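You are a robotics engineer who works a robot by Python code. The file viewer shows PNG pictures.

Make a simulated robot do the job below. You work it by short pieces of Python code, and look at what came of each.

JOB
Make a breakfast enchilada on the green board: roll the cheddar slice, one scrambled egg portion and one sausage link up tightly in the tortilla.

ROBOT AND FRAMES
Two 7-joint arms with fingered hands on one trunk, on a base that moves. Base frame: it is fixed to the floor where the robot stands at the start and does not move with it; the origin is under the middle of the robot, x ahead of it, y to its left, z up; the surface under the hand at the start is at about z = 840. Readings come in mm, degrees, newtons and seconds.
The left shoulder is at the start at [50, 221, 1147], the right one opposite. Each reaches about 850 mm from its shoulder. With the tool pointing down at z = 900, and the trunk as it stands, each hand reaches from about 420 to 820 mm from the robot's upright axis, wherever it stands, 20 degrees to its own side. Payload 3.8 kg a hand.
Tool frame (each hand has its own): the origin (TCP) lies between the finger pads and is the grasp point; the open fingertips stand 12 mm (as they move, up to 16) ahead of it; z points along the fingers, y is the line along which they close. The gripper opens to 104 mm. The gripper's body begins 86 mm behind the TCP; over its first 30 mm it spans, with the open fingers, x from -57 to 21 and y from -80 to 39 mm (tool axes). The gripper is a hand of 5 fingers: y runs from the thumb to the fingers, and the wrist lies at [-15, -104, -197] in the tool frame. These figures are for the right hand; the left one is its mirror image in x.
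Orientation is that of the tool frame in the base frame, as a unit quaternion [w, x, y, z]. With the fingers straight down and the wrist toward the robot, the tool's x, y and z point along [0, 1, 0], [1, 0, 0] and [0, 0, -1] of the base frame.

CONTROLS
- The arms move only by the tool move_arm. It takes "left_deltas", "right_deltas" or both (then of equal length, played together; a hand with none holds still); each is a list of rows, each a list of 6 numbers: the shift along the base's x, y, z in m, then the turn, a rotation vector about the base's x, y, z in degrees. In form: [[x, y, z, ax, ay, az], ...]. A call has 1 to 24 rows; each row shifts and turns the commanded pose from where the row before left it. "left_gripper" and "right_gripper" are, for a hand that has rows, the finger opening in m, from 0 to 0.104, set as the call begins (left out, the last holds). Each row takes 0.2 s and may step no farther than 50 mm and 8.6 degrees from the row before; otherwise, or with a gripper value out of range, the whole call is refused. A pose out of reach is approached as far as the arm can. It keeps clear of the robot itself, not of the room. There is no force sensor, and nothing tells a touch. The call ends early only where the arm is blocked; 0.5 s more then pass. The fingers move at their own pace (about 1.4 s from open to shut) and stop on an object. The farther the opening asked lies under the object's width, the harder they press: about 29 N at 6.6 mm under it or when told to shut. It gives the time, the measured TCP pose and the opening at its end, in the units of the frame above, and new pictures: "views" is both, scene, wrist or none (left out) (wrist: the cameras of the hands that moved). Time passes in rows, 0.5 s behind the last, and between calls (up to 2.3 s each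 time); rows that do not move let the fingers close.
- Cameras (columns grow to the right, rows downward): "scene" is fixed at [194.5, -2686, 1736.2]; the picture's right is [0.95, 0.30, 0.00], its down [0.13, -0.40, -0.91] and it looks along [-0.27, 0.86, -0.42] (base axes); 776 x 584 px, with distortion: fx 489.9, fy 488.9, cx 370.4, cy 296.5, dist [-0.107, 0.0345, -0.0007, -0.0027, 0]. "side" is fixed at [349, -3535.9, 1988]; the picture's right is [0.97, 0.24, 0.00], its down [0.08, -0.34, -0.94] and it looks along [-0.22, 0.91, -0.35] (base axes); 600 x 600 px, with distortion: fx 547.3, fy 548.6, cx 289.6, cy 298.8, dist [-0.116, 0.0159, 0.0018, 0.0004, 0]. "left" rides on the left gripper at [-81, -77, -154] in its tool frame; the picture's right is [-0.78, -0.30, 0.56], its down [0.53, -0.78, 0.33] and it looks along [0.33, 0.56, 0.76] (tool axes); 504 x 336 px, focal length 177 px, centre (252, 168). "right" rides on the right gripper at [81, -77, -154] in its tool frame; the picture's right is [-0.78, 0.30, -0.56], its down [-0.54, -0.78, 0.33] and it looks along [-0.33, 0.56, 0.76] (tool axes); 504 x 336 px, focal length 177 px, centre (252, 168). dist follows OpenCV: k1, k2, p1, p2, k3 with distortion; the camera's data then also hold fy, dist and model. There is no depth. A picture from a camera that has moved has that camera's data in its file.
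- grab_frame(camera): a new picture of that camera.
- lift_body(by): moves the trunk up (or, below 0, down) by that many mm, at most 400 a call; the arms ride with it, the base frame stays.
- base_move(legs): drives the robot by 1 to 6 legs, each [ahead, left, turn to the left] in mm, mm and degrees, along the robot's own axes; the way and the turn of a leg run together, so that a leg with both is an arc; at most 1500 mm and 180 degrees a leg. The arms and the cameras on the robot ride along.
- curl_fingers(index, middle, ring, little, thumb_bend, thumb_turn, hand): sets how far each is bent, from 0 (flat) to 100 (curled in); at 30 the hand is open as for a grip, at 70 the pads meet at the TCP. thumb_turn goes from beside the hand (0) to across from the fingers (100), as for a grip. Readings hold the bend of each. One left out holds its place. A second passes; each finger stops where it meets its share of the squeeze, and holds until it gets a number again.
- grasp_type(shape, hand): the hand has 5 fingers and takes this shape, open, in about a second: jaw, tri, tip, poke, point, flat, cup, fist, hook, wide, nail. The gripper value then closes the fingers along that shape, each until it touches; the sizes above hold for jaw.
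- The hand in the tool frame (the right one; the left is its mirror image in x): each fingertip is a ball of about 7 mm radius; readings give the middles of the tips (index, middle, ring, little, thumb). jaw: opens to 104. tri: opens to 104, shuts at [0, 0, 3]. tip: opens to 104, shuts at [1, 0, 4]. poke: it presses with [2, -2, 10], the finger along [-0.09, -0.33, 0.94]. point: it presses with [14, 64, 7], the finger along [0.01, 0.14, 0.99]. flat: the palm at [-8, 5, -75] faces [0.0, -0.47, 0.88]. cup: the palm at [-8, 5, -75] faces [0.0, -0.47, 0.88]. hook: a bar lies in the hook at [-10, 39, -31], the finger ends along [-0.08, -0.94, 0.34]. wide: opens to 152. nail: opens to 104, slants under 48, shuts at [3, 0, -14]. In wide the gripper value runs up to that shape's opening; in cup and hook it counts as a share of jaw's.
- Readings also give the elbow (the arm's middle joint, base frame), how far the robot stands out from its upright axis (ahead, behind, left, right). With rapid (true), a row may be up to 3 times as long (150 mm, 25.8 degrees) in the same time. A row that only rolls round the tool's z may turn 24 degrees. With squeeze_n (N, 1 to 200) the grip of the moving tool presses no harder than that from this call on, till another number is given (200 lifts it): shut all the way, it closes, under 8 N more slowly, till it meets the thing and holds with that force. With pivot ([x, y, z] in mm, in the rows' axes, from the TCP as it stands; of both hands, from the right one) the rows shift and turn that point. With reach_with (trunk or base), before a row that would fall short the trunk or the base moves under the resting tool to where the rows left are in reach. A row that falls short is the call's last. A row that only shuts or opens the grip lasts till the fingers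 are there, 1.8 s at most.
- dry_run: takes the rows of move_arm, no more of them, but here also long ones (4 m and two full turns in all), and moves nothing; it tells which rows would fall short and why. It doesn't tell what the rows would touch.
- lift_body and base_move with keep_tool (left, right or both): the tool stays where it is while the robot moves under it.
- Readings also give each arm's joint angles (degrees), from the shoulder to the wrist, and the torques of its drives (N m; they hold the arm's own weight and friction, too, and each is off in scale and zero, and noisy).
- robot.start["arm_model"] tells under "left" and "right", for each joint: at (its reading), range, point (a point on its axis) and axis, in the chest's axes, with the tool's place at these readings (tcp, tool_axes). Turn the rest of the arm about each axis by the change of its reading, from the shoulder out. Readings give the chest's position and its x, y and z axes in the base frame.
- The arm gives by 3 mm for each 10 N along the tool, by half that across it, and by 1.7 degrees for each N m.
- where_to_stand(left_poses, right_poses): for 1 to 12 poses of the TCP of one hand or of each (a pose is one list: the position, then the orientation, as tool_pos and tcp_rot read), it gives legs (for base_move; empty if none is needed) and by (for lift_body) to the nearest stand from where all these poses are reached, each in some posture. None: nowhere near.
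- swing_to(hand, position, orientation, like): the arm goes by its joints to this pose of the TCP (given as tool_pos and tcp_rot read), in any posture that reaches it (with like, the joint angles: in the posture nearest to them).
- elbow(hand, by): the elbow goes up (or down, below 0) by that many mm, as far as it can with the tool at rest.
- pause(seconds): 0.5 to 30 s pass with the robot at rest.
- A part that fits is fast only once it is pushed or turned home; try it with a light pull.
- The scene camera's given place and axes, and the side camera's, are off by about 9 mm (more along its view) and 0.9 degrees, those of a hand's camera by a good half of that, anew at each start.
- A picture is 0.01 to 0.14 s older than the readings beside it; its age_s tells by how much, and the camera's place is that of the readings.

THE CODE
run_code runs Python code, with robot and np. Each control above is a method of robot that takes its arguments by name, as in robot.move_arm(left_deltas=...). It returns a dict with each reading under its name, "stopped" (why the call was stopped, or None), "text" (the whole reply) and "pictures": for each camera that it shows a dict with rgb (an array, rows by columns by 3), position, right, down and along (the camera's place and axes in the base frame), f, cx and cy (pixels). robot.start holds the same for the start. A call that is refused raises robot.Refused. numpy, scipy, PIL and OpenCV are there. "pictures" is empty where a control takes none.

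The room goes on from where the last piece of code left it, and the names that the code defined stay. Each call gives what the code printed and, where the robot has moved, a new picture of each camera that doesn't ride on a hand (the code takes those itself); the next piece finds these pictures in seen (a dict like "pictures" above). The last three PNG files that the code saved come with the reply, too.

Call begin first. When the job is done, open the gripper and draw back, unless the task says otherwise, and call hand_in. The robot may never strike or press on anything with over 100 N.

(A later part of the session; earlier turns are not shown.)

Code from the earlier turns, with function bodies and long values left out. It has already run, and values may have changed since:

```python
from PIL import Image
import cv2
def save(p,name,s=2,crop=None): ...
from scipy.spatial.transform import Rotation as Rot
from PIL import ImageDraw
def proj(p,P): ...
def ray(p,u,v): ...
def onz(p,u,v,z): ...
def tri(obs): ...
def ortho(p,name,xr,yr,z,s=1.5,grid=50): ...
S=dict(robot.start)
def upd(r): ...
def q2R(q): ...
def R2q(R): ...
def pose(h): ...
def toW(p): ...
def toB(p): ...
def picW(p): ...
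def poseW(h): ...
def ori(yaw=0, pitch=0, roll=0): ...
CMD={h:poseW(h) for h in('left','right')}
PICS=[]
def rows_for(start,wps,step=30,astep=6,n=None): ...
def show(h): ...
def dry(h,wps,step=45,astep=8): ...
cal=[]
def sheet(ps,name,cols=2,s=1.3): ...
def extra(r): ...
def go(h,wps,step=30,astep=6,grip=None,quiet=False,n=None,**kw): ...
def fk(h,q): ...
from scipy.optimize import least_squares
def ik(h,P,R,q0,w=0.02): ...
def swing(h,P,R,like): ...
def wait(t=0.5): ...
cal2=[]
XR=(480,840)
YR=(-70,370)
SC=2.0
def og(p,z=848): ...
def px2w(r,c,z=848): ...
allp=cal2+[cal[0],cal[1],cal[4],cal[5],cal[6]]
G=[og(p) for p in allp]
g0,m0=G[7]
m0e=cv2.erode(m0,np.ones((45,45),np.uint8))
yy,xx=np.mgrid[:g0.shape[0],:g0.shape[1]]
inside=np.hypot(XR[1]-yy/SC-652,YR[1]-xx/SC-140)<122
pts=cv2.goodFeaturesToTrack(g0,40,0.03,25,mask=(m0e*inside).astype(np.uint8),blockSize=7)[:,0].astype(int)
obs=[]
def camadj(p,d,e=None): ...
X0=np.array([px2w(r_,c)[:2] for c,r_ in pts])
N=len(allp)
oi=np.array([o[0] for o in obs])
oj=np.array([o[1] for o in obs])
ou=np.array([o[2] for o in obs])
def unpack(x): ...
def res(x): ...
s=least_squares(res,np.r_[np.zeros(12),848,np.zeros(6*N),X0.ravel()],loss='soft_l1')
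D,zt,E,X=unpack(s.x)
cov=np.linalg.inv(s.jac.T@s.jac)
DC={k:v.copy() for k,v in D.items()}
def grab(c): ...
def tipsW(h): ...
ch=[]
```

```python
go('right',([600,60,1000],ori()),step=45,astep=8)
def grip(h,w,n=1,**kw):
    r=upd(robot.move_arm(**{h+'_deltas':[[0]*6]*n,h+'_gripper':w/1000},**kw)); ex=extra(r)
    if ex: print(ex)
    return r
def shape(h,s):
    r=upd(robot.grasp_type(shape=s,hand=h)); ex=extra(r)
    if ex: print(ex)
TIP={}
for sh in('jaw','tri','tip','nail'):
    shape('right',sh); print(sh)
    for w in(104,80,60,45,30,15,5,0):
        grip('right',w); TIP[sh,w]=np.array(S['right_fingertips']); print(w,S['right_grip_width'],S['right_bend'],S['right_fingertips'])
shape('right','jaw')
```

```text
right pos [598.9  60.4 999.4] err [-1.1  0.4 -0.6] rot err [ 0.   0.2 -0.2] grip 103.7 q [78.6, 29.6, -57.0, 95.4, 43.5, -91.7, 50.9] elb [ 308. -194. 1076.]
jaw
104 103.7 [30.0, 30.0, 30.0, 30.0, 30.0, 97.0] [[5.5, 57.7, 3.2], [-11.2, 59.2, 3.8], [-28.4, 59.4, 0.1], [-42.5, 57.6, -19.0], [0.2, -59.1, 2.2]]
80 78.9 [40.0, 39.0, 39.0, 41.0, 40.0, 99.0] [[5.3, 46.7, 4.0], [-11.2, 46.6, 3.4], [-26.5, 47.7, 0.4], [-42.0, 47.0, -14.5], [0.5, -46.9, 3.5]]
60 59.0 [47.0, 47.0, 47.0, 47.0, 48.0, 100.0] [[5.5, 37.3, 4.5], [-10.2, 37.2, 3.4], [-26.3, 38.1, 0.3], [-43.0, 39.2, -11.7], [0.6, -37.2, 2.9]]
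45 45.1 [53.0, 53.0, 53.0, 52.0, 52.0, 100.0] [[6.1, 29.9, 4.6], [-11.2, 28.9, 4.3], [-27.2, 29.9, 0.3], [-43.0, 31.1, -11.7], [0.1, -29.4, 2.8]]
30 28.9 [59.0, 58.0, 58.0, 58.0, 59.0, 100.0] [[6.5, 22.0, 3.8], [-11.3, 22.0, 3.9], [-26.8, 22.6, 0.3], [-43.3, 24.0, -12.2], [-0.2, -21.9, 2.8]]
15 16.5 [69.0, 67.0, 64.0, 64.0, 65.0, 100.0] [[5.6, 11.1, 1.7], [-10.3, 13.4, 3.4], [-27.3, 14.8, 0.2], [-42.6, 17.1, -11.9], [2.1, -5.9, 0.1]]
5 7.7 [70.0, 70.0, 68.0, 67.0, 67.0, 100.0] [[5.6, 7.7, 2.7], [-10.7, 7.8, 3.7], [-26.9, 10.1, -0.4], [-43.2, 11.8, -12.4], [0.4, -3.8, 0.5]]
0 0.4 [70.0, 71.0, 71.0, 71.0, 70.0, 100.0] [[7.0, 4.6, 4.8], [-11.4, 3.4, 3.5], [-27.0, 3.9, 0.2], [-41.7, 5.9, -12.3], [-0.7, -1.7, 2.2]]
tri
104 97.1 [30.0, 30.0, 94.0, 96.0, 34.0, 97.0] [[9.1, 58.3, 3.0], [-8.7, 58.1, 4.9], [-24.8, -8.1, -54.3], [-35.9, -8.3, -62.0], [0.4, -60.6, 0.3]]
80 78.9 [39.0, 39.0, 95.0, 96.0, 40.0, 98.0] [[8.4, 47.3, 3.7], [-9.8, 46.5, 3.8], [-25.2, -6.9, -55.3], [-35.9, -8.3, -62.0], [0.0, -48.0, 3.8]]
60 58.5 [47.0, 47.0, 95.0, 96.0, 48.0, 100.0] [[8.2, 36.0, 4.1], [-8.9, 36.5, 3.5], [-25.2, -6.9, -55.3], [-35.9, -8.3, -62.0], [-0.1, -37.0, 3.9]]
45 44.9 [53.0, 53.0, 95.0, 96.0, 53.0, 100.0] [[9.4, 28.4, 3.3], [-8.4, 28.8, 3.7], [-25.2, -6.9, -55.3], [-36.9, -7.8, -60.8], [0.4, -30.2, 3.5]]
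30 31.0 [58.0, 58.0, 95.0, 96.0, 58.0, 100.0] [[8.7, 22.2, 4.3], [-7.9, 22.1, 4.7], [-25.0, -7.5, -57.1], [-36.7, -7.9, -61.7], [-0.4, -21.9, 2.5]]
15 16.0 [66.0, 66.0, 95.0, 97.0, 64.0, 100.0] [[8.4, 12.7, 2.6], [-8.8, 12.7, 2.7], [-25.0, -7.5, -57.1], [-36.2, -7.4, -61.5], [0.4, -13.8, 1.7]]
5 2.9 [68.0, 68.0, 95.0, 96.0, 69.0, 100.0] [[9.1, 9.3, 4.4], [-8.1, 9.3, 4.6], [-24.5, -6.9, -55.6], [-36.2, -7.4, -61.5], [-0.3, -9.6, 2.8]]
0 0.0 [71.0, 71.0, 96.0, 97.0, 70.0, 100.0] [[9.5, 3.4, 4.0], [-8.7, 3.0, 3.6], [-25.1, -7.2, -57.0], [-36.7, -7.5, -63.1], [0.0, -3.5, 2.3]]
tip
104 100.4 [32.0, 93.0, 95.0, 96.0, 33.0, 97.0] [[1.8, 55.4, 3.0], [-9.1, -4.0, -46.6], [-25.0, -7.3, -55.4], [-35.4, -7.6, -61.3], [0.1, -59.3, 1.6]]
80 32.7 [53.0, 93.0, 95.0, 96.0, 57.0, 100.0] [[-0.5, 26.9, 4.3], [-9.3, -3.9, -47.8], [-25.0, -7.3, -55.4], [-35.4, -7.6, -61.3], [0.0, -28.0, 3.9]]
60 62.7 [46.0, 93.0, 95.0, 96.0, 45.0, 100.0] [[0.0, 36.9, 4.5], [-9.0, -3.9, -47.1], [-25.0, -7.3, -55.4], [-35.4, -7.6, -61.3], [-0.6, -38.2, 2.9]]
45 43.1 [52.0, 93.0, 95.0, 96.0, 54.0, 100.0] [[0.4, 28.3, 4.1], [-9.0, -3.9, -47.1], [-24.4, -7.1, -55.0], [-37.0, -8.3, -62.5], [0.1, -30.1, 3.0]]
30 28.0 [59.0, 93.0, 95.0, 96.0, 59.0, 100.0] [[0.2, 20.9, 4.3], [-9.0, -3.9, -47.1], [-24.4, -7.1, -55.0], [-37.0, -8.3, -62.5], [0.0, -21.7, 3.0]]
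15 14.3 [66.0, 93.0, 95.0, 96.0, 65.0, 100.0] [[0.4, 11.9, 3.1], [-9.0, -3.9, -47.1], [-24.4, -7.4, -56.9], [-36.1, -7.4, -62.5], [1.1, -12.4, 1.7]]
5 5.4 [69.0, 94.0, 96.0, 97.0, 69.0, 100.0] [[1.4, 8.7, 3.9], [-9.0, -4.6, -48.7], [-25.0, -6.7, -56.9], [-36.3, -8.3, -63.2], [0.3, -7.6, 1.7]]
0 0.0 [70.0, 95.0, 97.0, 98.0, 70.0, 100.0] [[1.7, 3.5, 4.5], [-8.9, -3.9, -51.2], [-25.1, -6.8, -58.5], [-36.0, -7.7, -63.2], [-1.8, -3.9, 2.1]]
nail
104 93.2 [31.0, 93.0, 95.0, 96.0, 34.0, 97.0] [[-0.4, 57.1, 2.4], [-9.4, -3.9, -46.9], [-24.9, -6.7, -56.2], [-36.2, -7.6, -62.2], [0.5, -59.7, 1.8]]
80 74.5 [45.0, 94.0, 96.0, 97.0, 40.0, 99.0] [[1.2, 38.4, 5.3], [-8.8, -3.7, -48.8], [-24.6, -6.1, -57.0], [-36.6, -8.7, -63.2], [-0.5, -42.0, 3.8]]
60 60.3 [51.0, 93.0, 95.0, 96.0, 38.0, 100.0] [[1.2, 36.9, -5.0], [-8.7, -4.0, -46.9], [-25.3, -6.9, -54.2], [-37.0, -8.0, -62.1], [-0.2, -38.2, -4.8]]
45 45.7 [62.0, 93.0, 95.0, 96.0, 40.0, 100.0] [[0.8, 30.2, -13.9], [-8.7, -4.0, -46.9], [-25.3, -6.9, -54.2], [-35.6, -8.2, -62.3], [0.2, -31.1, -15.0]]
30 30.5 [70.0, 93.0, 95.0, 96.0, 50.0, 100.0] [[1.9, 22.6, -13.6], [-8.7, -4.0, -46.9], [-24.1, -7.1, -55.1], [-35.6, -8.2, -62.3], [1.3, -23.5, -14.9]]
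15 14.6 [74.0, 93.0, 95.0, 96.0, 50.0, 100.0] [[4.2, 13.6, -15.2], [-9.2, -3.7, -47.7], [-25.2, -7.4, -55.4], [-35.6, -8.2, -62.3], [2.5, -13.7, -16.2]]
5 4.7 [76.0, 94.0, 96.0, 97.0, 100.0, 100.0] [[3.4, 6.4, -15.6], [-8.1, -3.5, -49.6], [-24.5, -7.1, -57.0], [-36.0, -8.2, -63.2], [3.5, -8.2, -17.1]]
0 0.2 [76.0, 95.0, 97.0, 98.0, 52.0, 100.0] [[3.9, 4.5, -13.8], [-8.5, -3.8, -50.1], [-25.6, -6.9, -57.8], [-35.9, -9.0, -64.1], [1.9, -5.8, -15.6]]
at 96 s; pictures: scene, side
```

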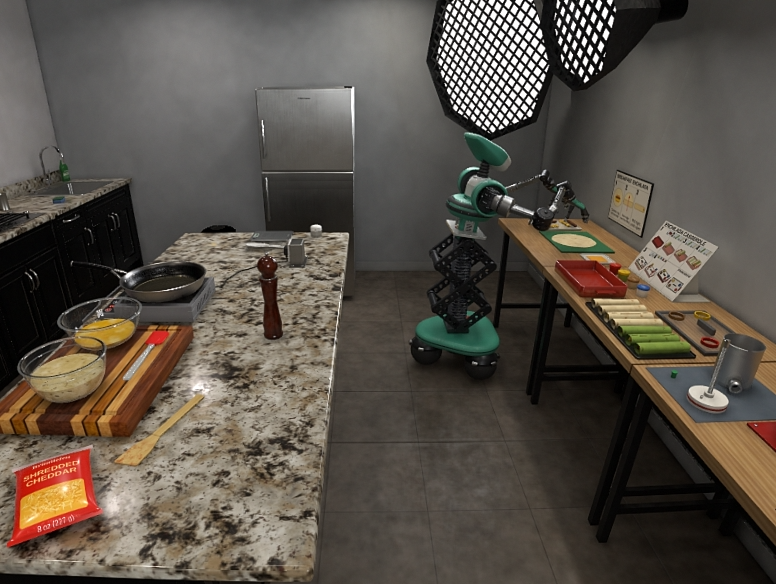

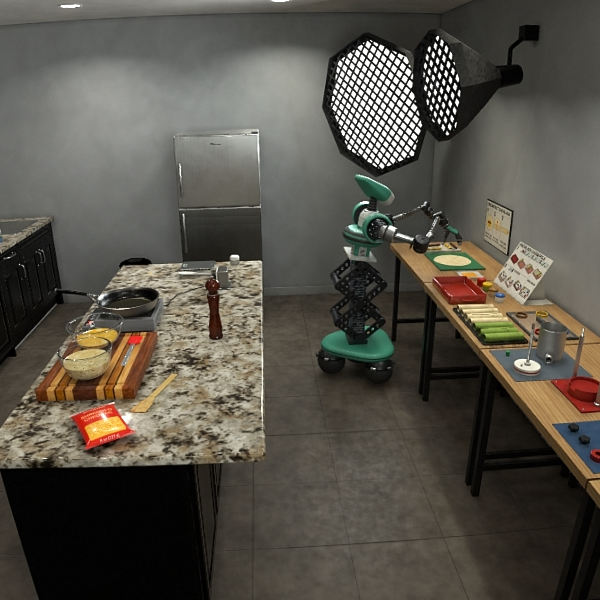

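```python
def cam_in_tool(h):
    p=grab(h); P,R=p['tool']
    return R.inv().apply(p['position']-P), R.inv().as_matrix()@np.array([p['right'],p['down'],p['along']]).T
CT={h:cam_in_tool(h) for h in('left','right')}
print(CT)
def hand_pts(h,P,R):
    sx=1 if h=='right' else -1
    L=np.array([[-15,-104,-197],[81,-77,-154],[0,0,-12],[-58,41,-40],[28,41,-40],[28,-52,-40],[-58,-52,-86],[-57,-80,-116],[21,39,-116]],float)*[sx,1,1]
    return P+R.apply(L)
def obs_pose(h,C,T,px,roll):
    c,M=CT[h]; d=M@np.array([(px[0]-252)/177.1,(px[1]-168)/177.1,1]); d/=np.linalg.norm(d)
    w=np.array(T,float)-C; w/=np.linalg.norm(w)
    up=-M[:,1]
    R=Rot.align_vectors([w,[0,0,1]],[d,up],weights=[1e6,1])[0]
    R=Rot.from_rotvec(w*np.radians(roll))*R
    return np.array(C,float)-R.apply(c),R
def obs_opts(h,C,T,px):
    for roll in range(-90,91,30):
        P,R=obs_pose(h,np.array(C,float),T,px,roll); q,e=ik(h,P,R,np.array(S[h+'_joint angles']))
        hp=hand_pts(h,P,R); pts=fk(h,q)[2]
        print(roll,np.round(P),'e',round(e,1),np.round(q),'minz',round(hp[:,2].min()),'wrist',np.round(hp[0]),'elb',np.round(pts[3]),'turn',round(np.degrees((R*CMD[h][1].inv()).magnitude())))
obs_opts('left',[640,110,960],[662,-163,850],(370,120))
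```

```text
{'left': (array([ -76.91874032,  -75.07368351, -148.91794403]), array([[-0.77520581,  0.53791604,  0.33131916],
       [-0.30176617, -0.77607133,  0.55376921],
       [ 0.5549667 ,  0.32926871,  0.76397486]])), 'right': (array([  85.22327186,  -80.35197081, -162.88208172]), array([[-0.77828134, -0.53048774, -0.33590295],
       [ 0.28915792, -0.7775818 ,  0.55825174],
       [-0.55739855,  0.33726757,  0.75854294]]))}
-90 [583.  13. 815.] e 0.0 [ 59.  -7. -30.  37.  68. -66.  44.] minz 759 wrist [593. 203. 932.] elb [290. 321. 986.] turn 75
-60 [641.  24. 798.] e 12.0 [ 71. -13. -23.  11.  70. -52.   1.] minz 761 wrist [628. 210. 921.] elb [ 313.  294. 1043.] turn 59
-30 [701.  24. 810.] e 34.2 [ 72. -13. -21.  11.  76. -41. -31.] minz 804 wrist [666. 210. 929.] elb [ 315.  293. 1049.] turn 53
0 [748.  13. 848.] e 50.5 [ 74. -14. -18.  11.  83. -36. -66.] minz 858 wrist [695. 203. 952.] elb [ 318.  288. 1060.] turn 63
30 [769.  -8. 902.] e 55.7 [ 77. -16. -13.  11.  89. -38. -99.] minz 897 wrist [707. 190. 986.] elb [ 321.  282. 1076.] turn 82
60 [758. -31. 958.] e 47.9 [ 86. -13. -91.  11.  -2.  41.  45.] minz 936 wrist [ 700.  175. 1021.] elb [ 323.  276. 1091.] turn 105
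90 [ 718.  -51. 1001.] e 29.8 [ 89. -14. -90.  11.  -3.  53.  21.] minz 958 wrist [ 676.  163. 1047.] elb [ 323.  272. 1102.] turn 131
at 96 s; pictures: none, as the robot has not moved
```

```python
shape('right','tri'); grip('right',62)
go('right',[([662,-163,960],ori())],step=40)
go('right',[([662,-163,875],ori())],step=20); wait()
def rel(h,d,n=1,**kw):
    kw.setdefault('quiet',True)
    return go(h,(CMD[h][0]+np.array(d,float),CMD[h][1]),n=n,**kw)
def st(h):
    p,R=poseW(h); t=tipsW(h)
    print('cmd',np.round(CMD[h][0],1),'pos',np.round(p,1),'w',S[h+'_grip_width'],'tipz',np.round(t[:,2]-7,1),'tq',S[h+'_joint torques'])
st('right')
p=grab('right')
for i in range(6):
    rel('right',[0,0,-2]); st('right')
p2=grab('right')
def zoom(p,P,w=140,h=110,s=5):
    u,v=proj(p,np.array(P,float)); u=int(round(float(u)));v=int(round(float(v)))
    I=Image.fromarray(np.asarray(p['rgb']).astype(np.uint8)).crop((u-w//2,v-h//2,u+w//2,v+h//2))
    return I.resize((int(w*s),int(h*s)),Image.BICUBIC)
def mark(p,P,pts,w=140,h=110,s=5,col=(255,0,0)):
    I=zoom(p,P,w,h,s); u,v=proj(p,np.array(P,float)); u0=int(round(float(u)))-w//2; v0=int(round(float(v)))-h//2
    Dr=ImageDraw.Draw(I)
    for q in pts:
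        a,b=proj(p,np.array(q,float)); a=(a-u0+.5)*s;b=(b-v0+.5)*s; Dr.ellipse([a-2,b-2,a+2,b+2],fill=col)
    return I
sheet([mark(q,[662,-163,850],q['tips'],160,150) for q in(p,p2)],'a.png',s=1)
```

```text
right pos [ 659.2 -166.7  960.9] err [-2.8 -3.7  0.9] rot err [ 0.2  0.3 -0.1] grip 62.5 q [72.3, 47.8, -48.4, 79.0, 54.9, -72.8, 21.9] elb [ 251. -271. 1070.]
right pos [ 662.4 -163.2  873.6] err [ 0.4 -0.2 -1.4] rot err [ 0.   0.2 -0.1] grip 62.5 q [65.6, 47.3, -52.2, 76.8, 52.1, -62.4, 23.8] elb [ 245. -274. 1042.]
cmd [ 662. -163.  875.] pos [ 662.4 -163.2  873.7] w 62.5 tipz [862.9 863.  921.3 928.5 864.4] tq [15.36, 4.21, 8.21, 1.69, -0.38, 0.57, -0.17]
cmd [ 662. -163.  873.] pos [ 661.  -162.2  871.4] w 62.5 tipz [860.6 860.7 919.  926.2 862.1] tq [14.92, 3.42, 8.31, 1.73, -0.41, 0.65, -0.15]
cmd [ 662. -163.  871.] pos [ 661.4 -163.5  869.6] w 62.5 tipz [858.8 858.9 917.2 924.4 860.3] tq [15.76, 3.48, 8.17, 1.42, -0.41, 0.63, -0.18]
cmd [ 662. -163.  869.] pos [ 661.9 -163.3  867.8] w 62.5 tipz [857.  857.1 915.4 922.6 858.5] tq [14.93, 3.46, 8.29, 1.68, -0.43, 0.68, -0.15]
cmd [ 662. -163.  867.] pos [ 662.1 -163.3  865.4] w 62.5 tipz [854.6 854.7 913.  920.2 856.1] tq [14.87, 3.62, 8.14, 1.77, -0.44, 0.68, -0.14]
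cmd [ 662. -163.  865.] pos [ 663.3 -164.   863.3] w 62.5 tipz [852.5 852.6 910.9 918.1 854. ] tq [14.92, 3.59, 8.29, 1.71, -0.43, 0.67, -0.12]
cmd [ 662. -163.  863.] pos [ 661.5 -163.5  861.2] w 62.5 tipz [850.4 850.5 908.8 916.  851.9] tq [14.88, 4.39, 8.42, 2.06, -0.44, 0.66, -0.11]
at 105 s; pictures: scene, side, a.png
```

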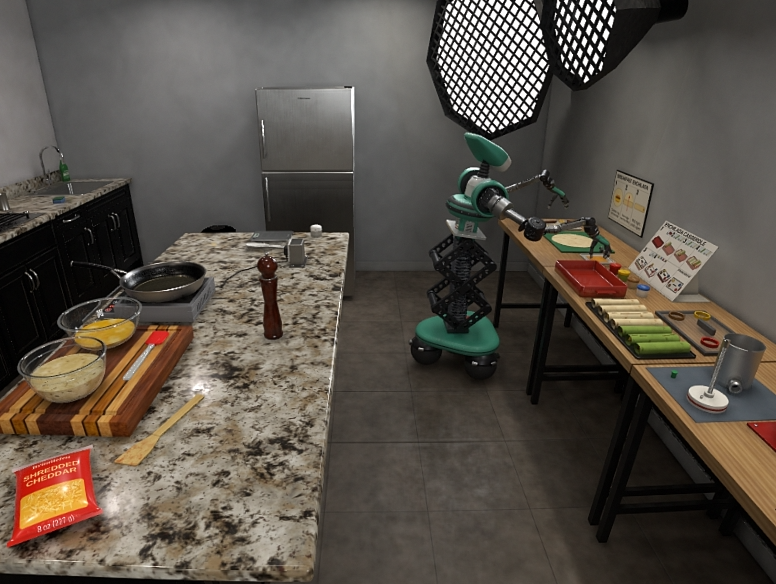

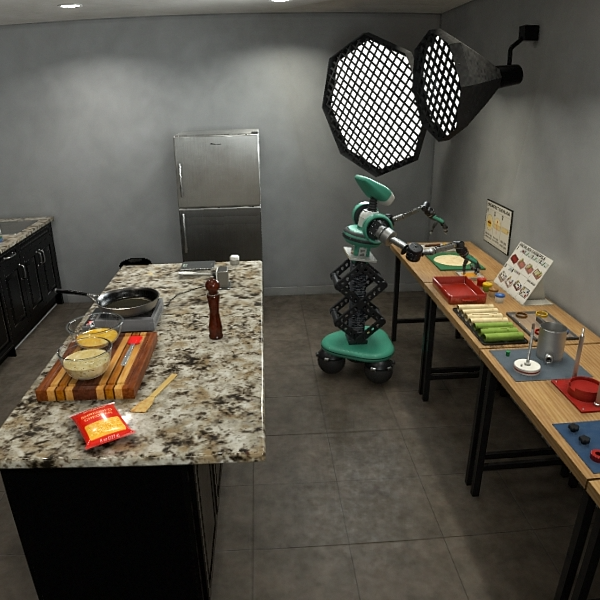

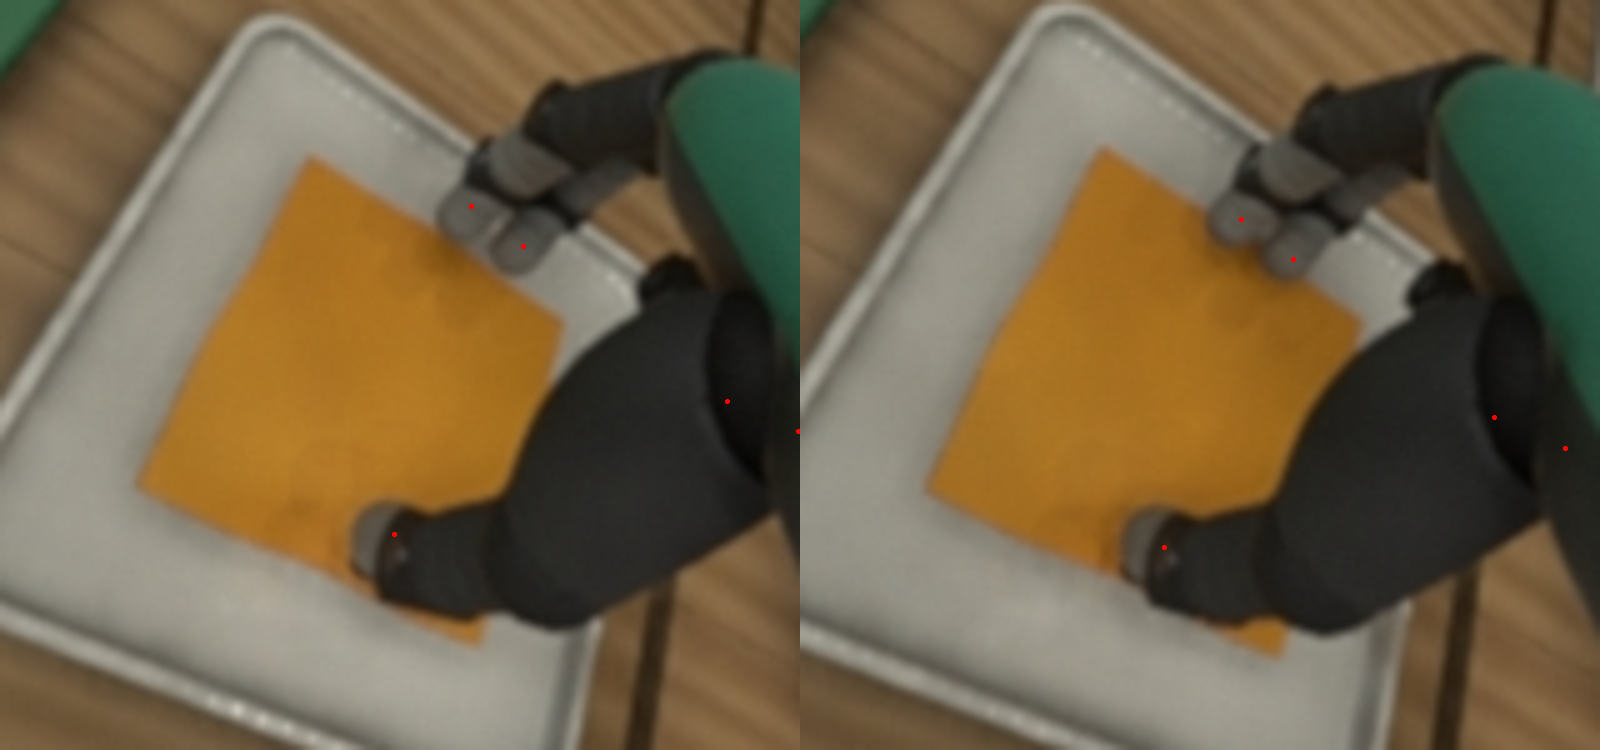

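```python
for i in range(8):
    rel('right',[0,0,-1]); st('right')
    if poseW('right')[0][2]-CMD['right'][0][2]>0.5: break
p2=grab('right')
sheet([mark(q,[662,-163,850],q['tips'],160,150) for q in(p2,)],'a.png',s=1,cols=1)
```

```text
cmd [ 662. -163.  862.] pos [ 662.9 -162.4  861.4] w 62.5 tipz [850.6 850.7 909.  916.2 852.1] tq [15.31, 3.6, 8.17, 2.05, -0.42, 0.52, -0.13]
cmd [ 662. -163.  861.] pos [ 663.2 -162.4  860.9] w 62.5 tipz [850.1 850.2 908.5 915.7 851.6] tq [15.01, 3.64, 8.31, 1.76, -0.36, 0.58, -0.16]
cmd [ 662. -163.  860.] pos [ 663.2 -163.1  858.5] w 62.4 tipz [847.7 847.8 906.  913.2 849.2] tq [14.24, 3.52, 7.86, 1.72, -0.38, 0.52, -0.12]
cmd [ 662. -163.  859.] pos [ 663.4 -163.1  858.3] w 62.3 tipz [847.6 847.6 905.9 913.1 848.9] tq [13.5, 3.31, 7.31, 1.27, -0.33, 0.4, -0.18]
cmd [ 662. -163.  858.] pos [ 663.2 -163.4  858.1] w 62.4 tipz [846.7 847.5 905.6 912.7 848.6] tq [13.14, 4.07, 7.33, 0.66, -0.55, 0.27, -0.24]
cmd [ 662. -163.  857.] pos [ 662.7 -163.5  858. ] w 62.3 tipz [846.7 847.6 905.5 912.7 848.4] tq [12.69, 3.74, 6.39, 0.51, -0.15, -0.08, -0.27]
at 108 s; pictures: scene, side, a.png
```

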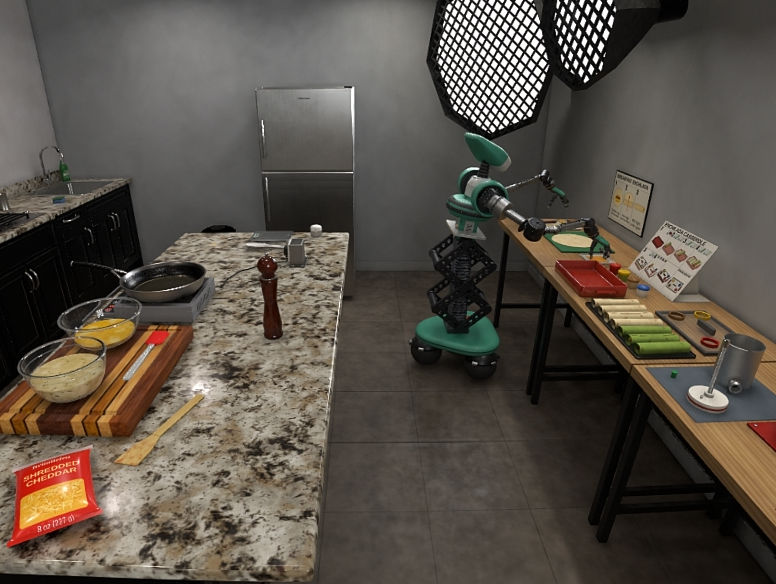

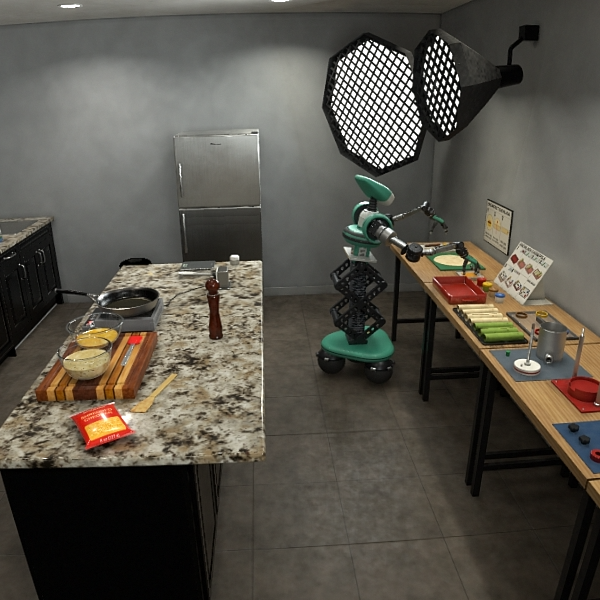

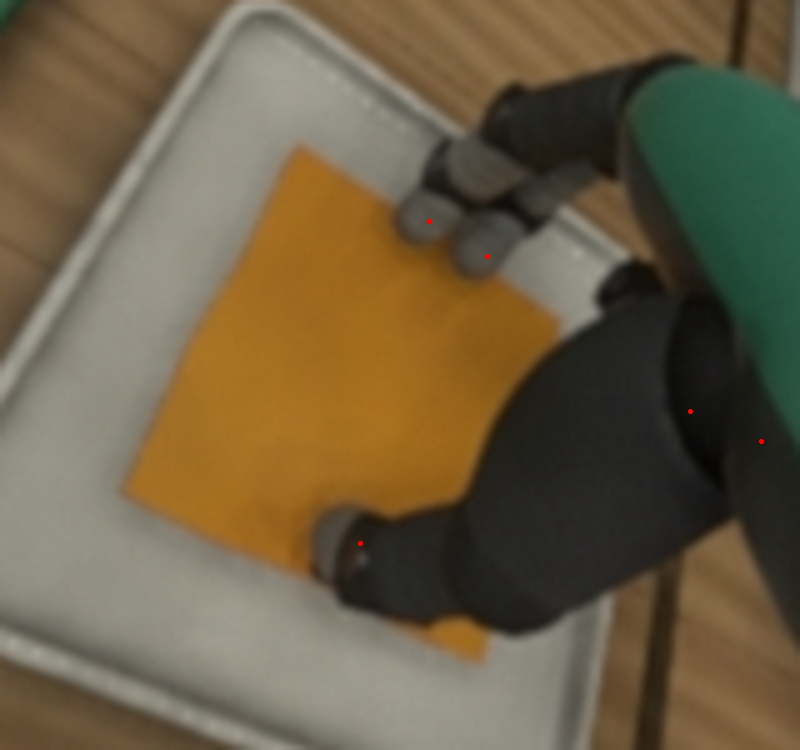

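```python
ims=[]
for w in(54,46):
    grip('right',w,squeeze_n=6); st('right'); print(S['right_fingertips']); ims.append(grab('right'))
sheet([mark(q,[662,-163,850],q['tips'],160,150) for q in ims],'a.png',s=1)
```

```text
cmd [ 662. -163.  857.] pos [ 663.7 -164.6  858.5] w 48.7 tipz [848.1 848.5 911.9 917.6 848.5] tq [12.77, 3.97, 6.19, 0.72, -0.25, -0.03, -0.23]
[[8.9, 34.4, 3.5], [-8.9, 31.1, 3.1], [-24.9, -7.0, -60.4], [-36.2, -7.1, -66.1], [1.3, -29.0, 2.9]]
cmd [ 662. -163.  857.] pos [ 664.  -164.7  858. ] w 42.1 tipz [848.5 847.9 912.9 918.7 849. ] tq [12.39, 4.18, 6.51, 1.43, -0.28, 0.07, -0.17]
[[9.0, 27.7, 2.6], [-9.3, 27.9, 3.1], [-25.0, -5.8, -61.9], [-36.0, -5.5, -67.8], [1.4, -25.0, 2.0]]
at 110 s; pictures: scene, side, a.png
```

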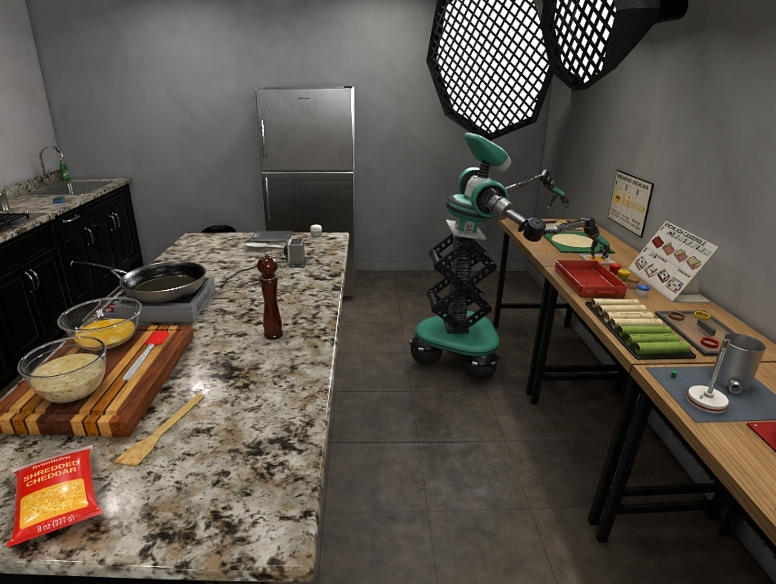

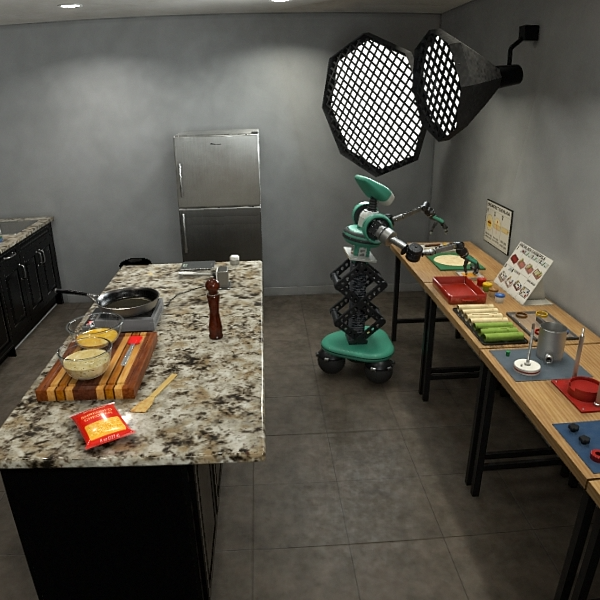

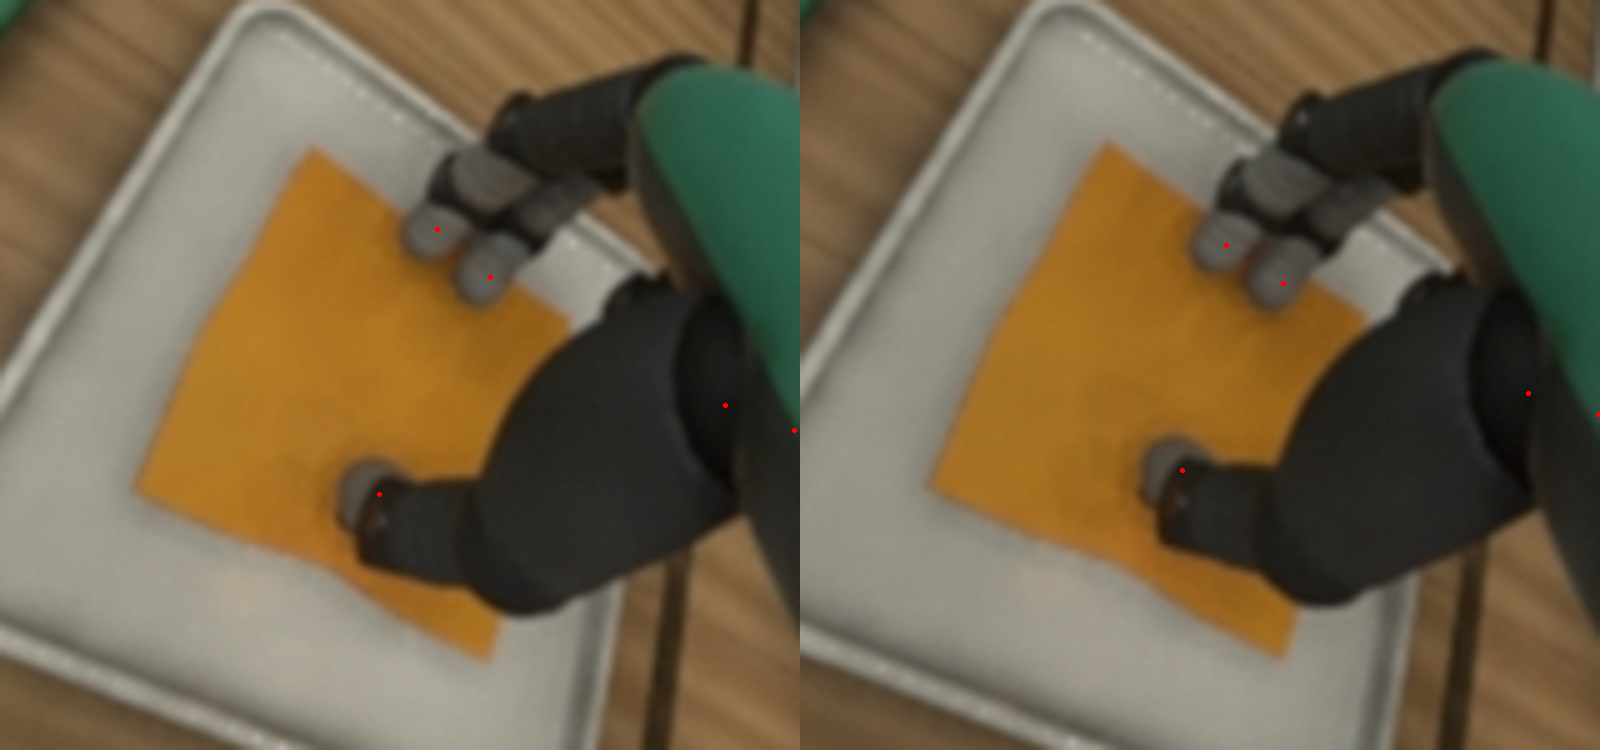

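```python
rel('right',[0,0,12],n=3); rel('right',[0,0,40],n=2); grip('right',104); wait()
a=grab('right')
obs_opts('right',[500,-130,940],[662,-163,846],(130,120))
sheet([zoom(a,[662,-163,846],160,150)],'a.png',s=1,cols=1)
```

```text
-90 [ 668. -238.  962.] e 0.0 [ 56.  64. -57. 101.  -4. -45.  20.] minz 941 wrist [ 468. -171. 1035.] elb [ 176. -324. 1057.] turn 68
-60 [ 634. -278.  917.] e 0.0 [ 47.  68. -52. 103.  -7. -51.  53.] minz 903 wrist [ 446. -196. 1007.] elb [ 150. -334. 1054.] turn 48
-30 [ 599. -285.  859.] e 0.0 [ 39.  69. -50. 104.  -6. -57.  83.] minz 861 wrist [ 423. -201.  969.] elb [ 134. -338. 1047.] turn 41
0 [ 571. -258.  803.] e 0.0 [ 27.  64. -41. 105.  -4. -61. 107.] minz 813 wrist [ 406. -183.  933.] elb [ 120. -327. 1014.] turn 53
30 [ 559. -203.  763.] e 0.0 [  7.  32.  -9. 105.  -9. -62. 103.] minz 763 wrist [ 398. -148.  907.] elb [  77. -223.  895.] turn 75
60 [ 566. -136.  751.] e 0.0 [  7.  15.  -5. 104. -10. -63. 117.] minz 721 wrist [ 402. -105.  899.] elb [  78. -146.  863.] turn 101
90 [589. -74. 769.] e 0.0 [ 10.  -1.  -1. 103.  -9. -64. 132.] minz 722 wrist [417. -66. 911.] elb [ 93. -69. 855.] turn 128
at 117 s; pictures: scene, side, a.png
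```

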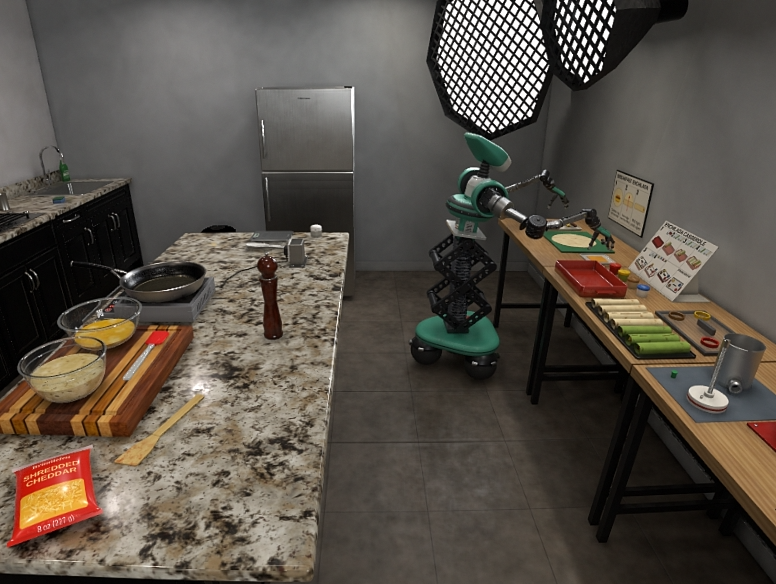

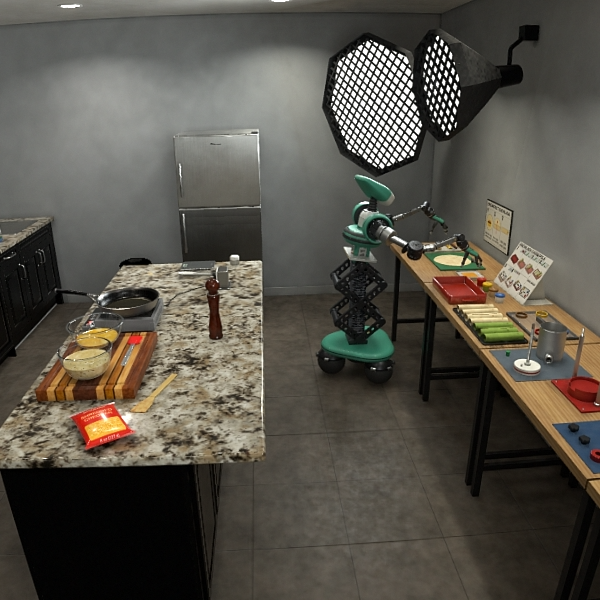

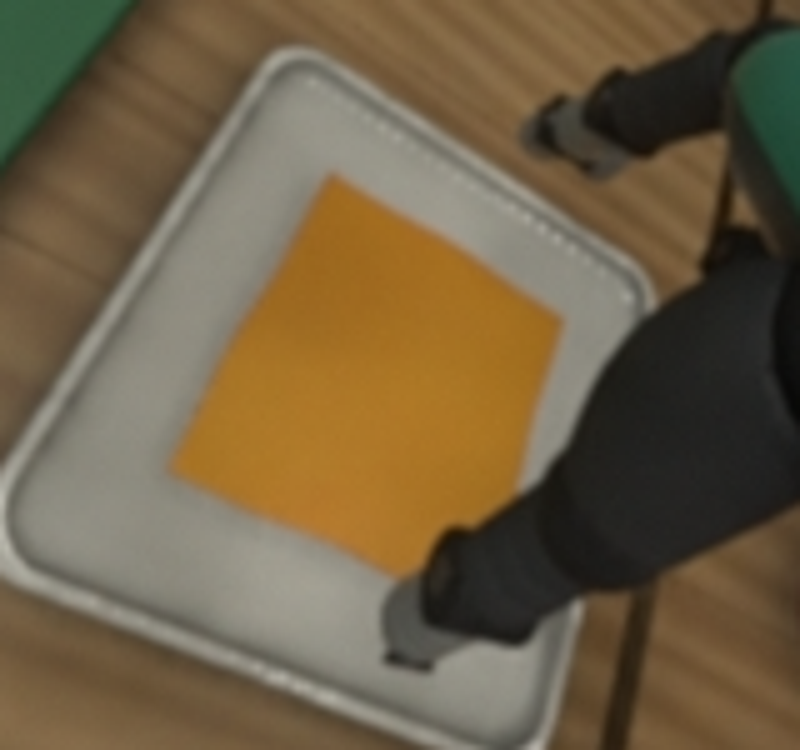

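```python
grip('right',95); print(S['right_grip_width'],S['right_fingertips'])
go('right',[([661.5,-163,868],ori())],step=15); 
for i in range(7):
    rel('right',[0,0,-2]); st('right')
    if poseW('right')[0][2]-CMD['right'][0][2]>0.5: break
p2=grab('right')
sheet([mark(q,[662,-163,850],q['tips'],180,170) for q in(p2,)],'a.png',s=1,cols=1)
```

```text
96.5 [[9.1, 55.3, 3.8], [-8.6, 54.9, 4.5], [-25.1, -6.8, -56.3], [-35.8, -7.8, -62.5], [0.0, -55.8, 2.8]]
right pos [ 660.5 -164.6  865.5] err [-1.  -1.6 -2.5] rot err [-0.1  0.1  0.1] grip 96.6 q [64.0, 47.0, -51.1, 77.1, 51.0, -61.9, 23.8] elb [ 238. -273. 1038.]
cmd [ 661.5 -163.   866. ] pos [ 661.5 -163.8  865.4] w 96.6 tipz [854.4 853.7 914.7 919.3 855. ] tq [15.65, 3.68, 8.25, 1.72, -0.41, 0.68, -0.19]
cmd [ 661.5 -163.   864. ] pos [ 662.8 -164.7  862.9] w 96.6 tipz [852.1 851.4 912.2 916.8 852.3] tq [14.9, 3.59, 8.27, 1.75, -0.42, 0.7, -0.2]
cmd [ 661.5 -163.   862. ] pos [ 662.6 -164.   860.6] w 96.6 tipz [849.7 849.  909.9 914.4 850.1] tq [15.01, 3.56, 8.23, 2.01, -0.42, 0.67, -0.13]
cmd [ 661.5 -163.   860. ] pos [ 662.4 -163.4  858.4] w 96.6 tipz [847.5 846.8 907.7 912.4 847.9] tq [15.21, 3.73, 8.05, 1.7, -0.41, 0.67, -0.2]
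cmd [ 661.5 -163.   858. ] pos [ 661.3 -163.4  857.5] w 96.7 tipz [846.6 846.3 906.8 911.3 847. ] tq [14.84, 3.78, 7.96, 1.59, -0.34, 0.59, -0.19]
cmd [ 661.5 -163.   856. ] pos [ 662.6 -163.3  855.9] w 96.5 tipz [845.5 844.6 905.1 909.7 844.9] tq [12.82, 4.11, 7.24, 1.44, -0.21, 0.3, -0.13]
cmd [ 661.5 -163.   854. ] pos [ 662.3 -163.1  855.5] w 95.9 tipz [845.2 844.3 904.8 909.4 844.4] tq [11.87, 3.87, 6.31, 1.39, -0.13, 0.12, -0.13]
at 123 s; pictures: scene, side, a.png
```

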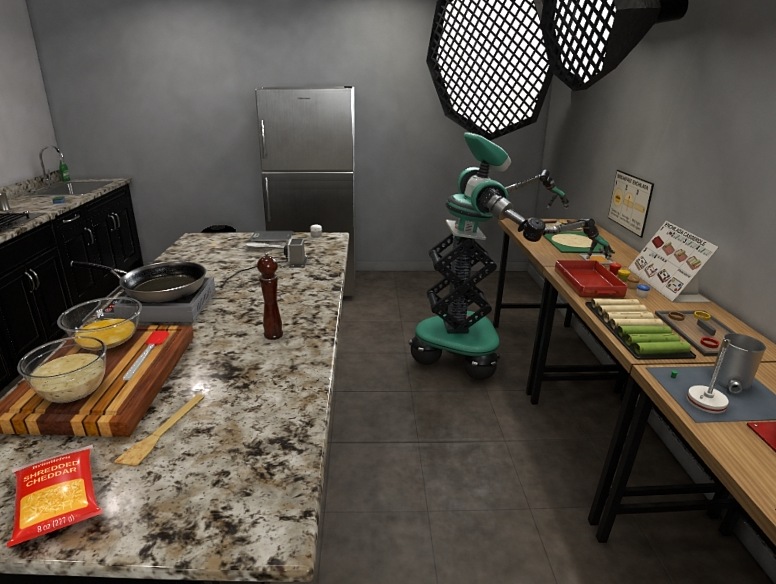

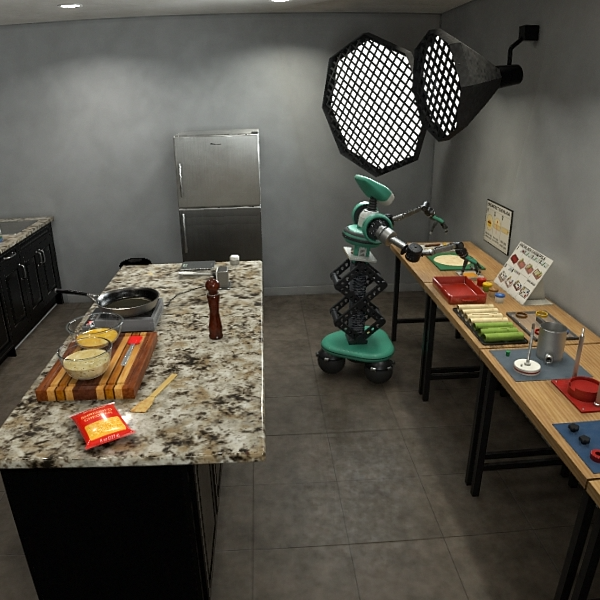

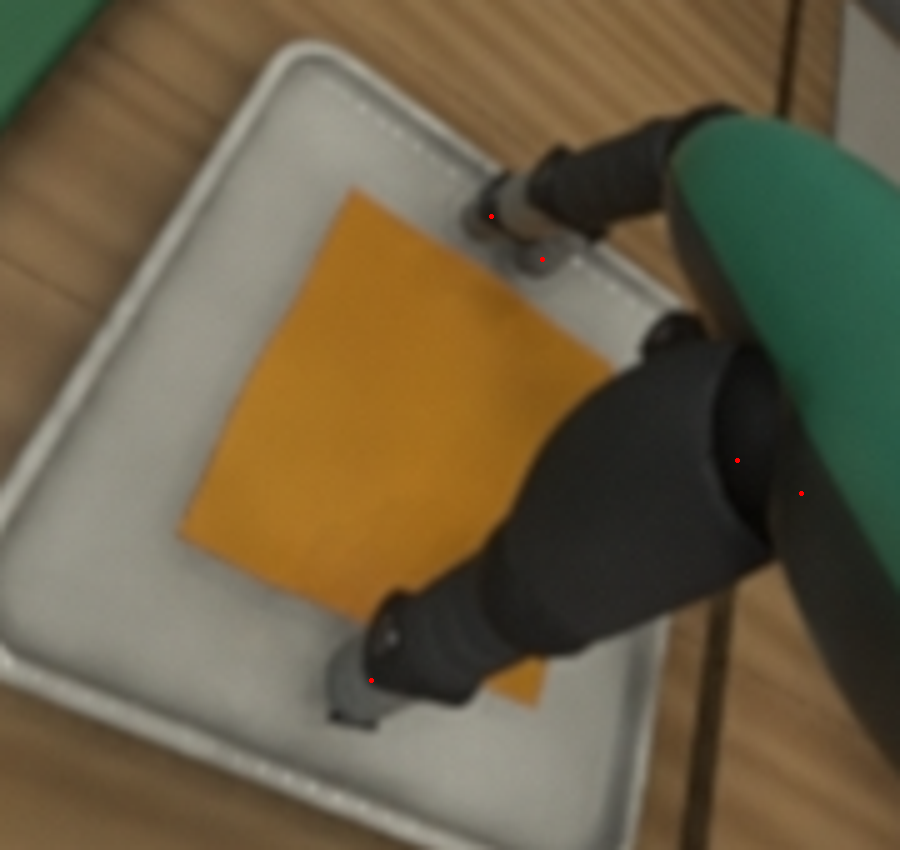

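```python
rel('right',[0,0,1.2]); st('right')
ims=[]
for w in(84,74):
    grip('right',w,squeeze_n=8); st('right'); print(S['right_fingertips']); ims.append(grab('right'))
sheet([mark(q,[662,-163,850],q['tips'],160,160) for q in ims],'a.png',s=1)
```

```text
cmd [ 661.5 -163.   855.2] pos [ 662.5 -163.5  855.4] w 96.0 tipz [845.2 844.2 904.6 909.2 844.3] tq [12.07, 4.12, 6.27, 0.57, -0.19, 0.03, -0.22]
cmd [ 661.5 -163.   855.2] pos [ 662.6 -163.6  855.4] w 88.2 tipz [844.8 846.3 904.6 910.9 844.5] tq [12.07, 4.08, 5.97, 1.05, 0.0, -0.3, -0.16]
[[9.3, 50.1, 4.1], [-9.3, 53.6, 2.6], [-25.1, -6.8, -56.3], [-37.2, -7.7, -62.6], [-0.6, -51.3, 3.4]]
cmd [ 661.5 -163.   855.2] pos [ 660.4 -162.6  856.9] w 83.0 tipz [845.1 845.9 912.1 916.9 845.9] tq [11.81, 2.97, 5.44, 0.22, -0.22, 0.12, -0.23]
[[7.5, 45.5, 4.9], [-9.2, 46.0, 4.1], [-24.8, -7.6, -62.2], [-35.7, -8.3, -67.1], [0.1, -42.0, 3.9]]
at 125 s; pictures: scene, side, a.png
```

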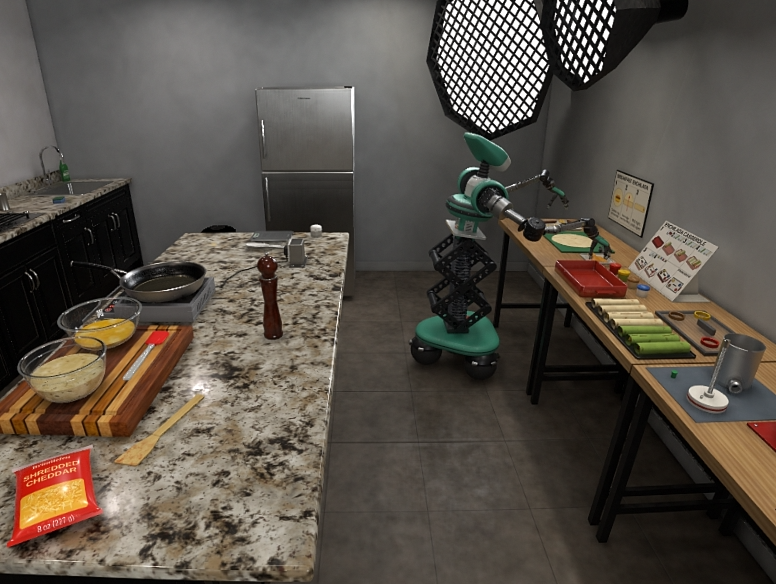

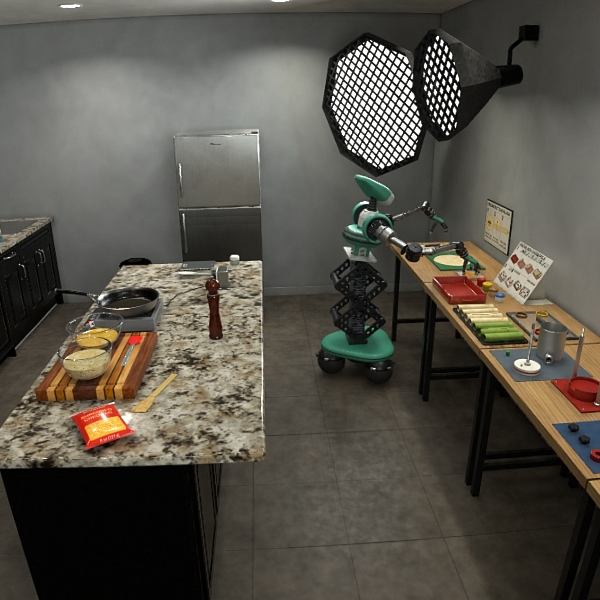

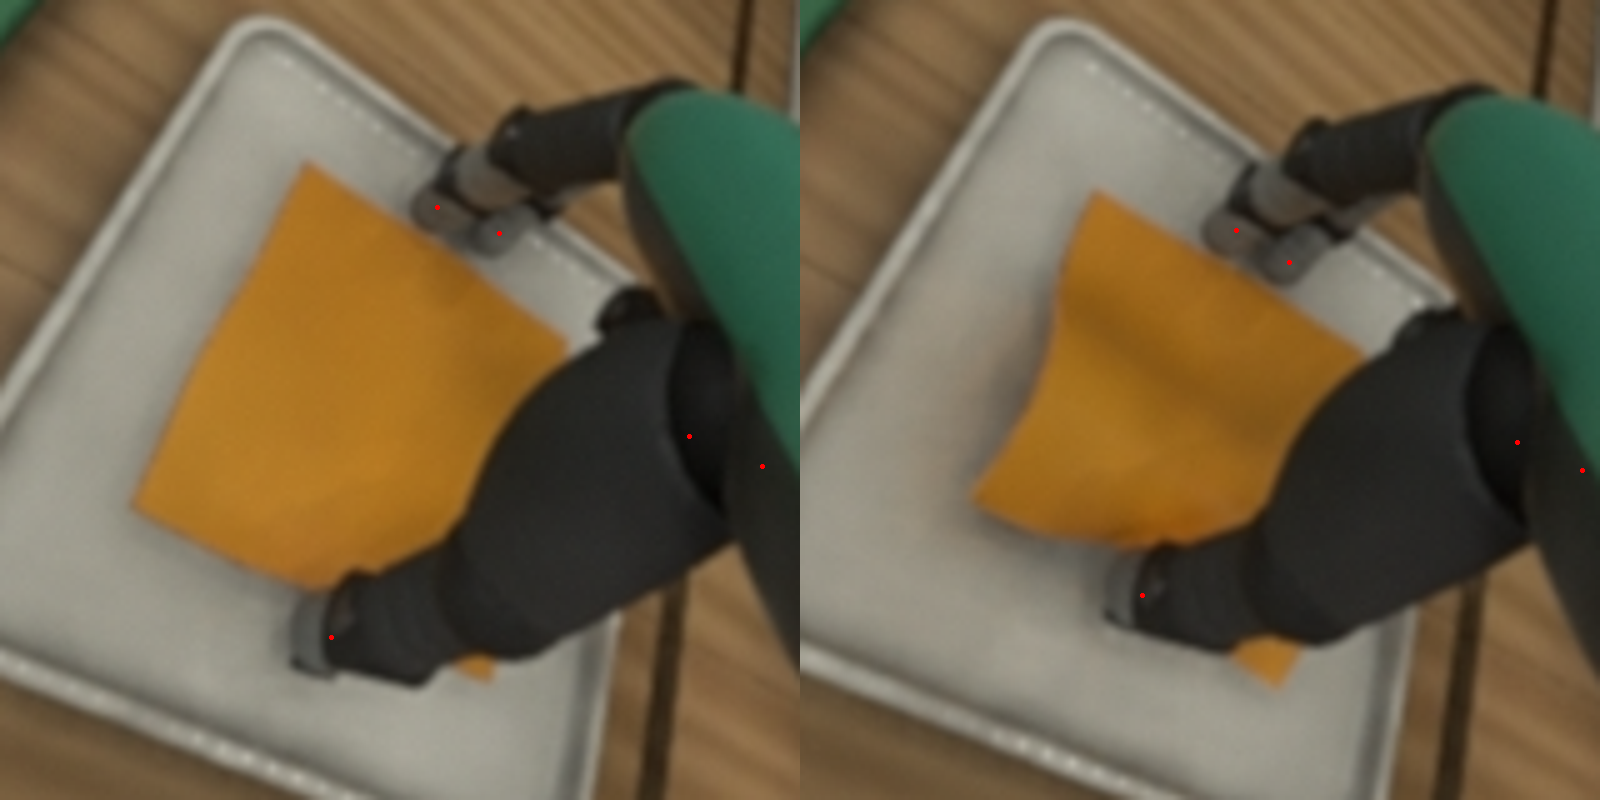

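```python
ims=[]
for w in(62,48):
    grip('right',w,squeeze_n=6); st('right'); print(S['right_fingertips']); ims.append(grab('right'))
sheet([mark(q,[662,-163,850],q['tips'],160,160) for q in ims],'a.png',s=1)
```

```text
cmd [ 661.5 -163.   855.2] pos [ 660.7 -162.6  856.6] w 67.4 tipz [845.1 845.5 915.7 919.8 846.1] tq [11.56, 3.63, 5.51, 0.54, -0.15, -0.06, -0.22]
[[8.0, 40.9, 4.7], [-9.0, 40.8, 4.2], [-25.9, -5.0, -66.2], [-37.0, -6.1, -70.3], [0.0, -37.7, 3.4]]
cmd [ 661.5 -163.   855.2] pos [ 662.4 -163.7  856.5] w 43.9 tipz [845.6 847.1 915.  919.7 847.6] tq [11.16, 4.09, 5.98, 1.2, -0.2, -0.27, -0.22]
[[9.2, 29.2, 4.0], [-9.0, 28.7, 2.5], [-25.7, -4.0, -65.6], [-37.0, -6.1, -70.3], [1.4, -24.0, 1.8]]
at 128 s; pictures: scene, side, a.png
```

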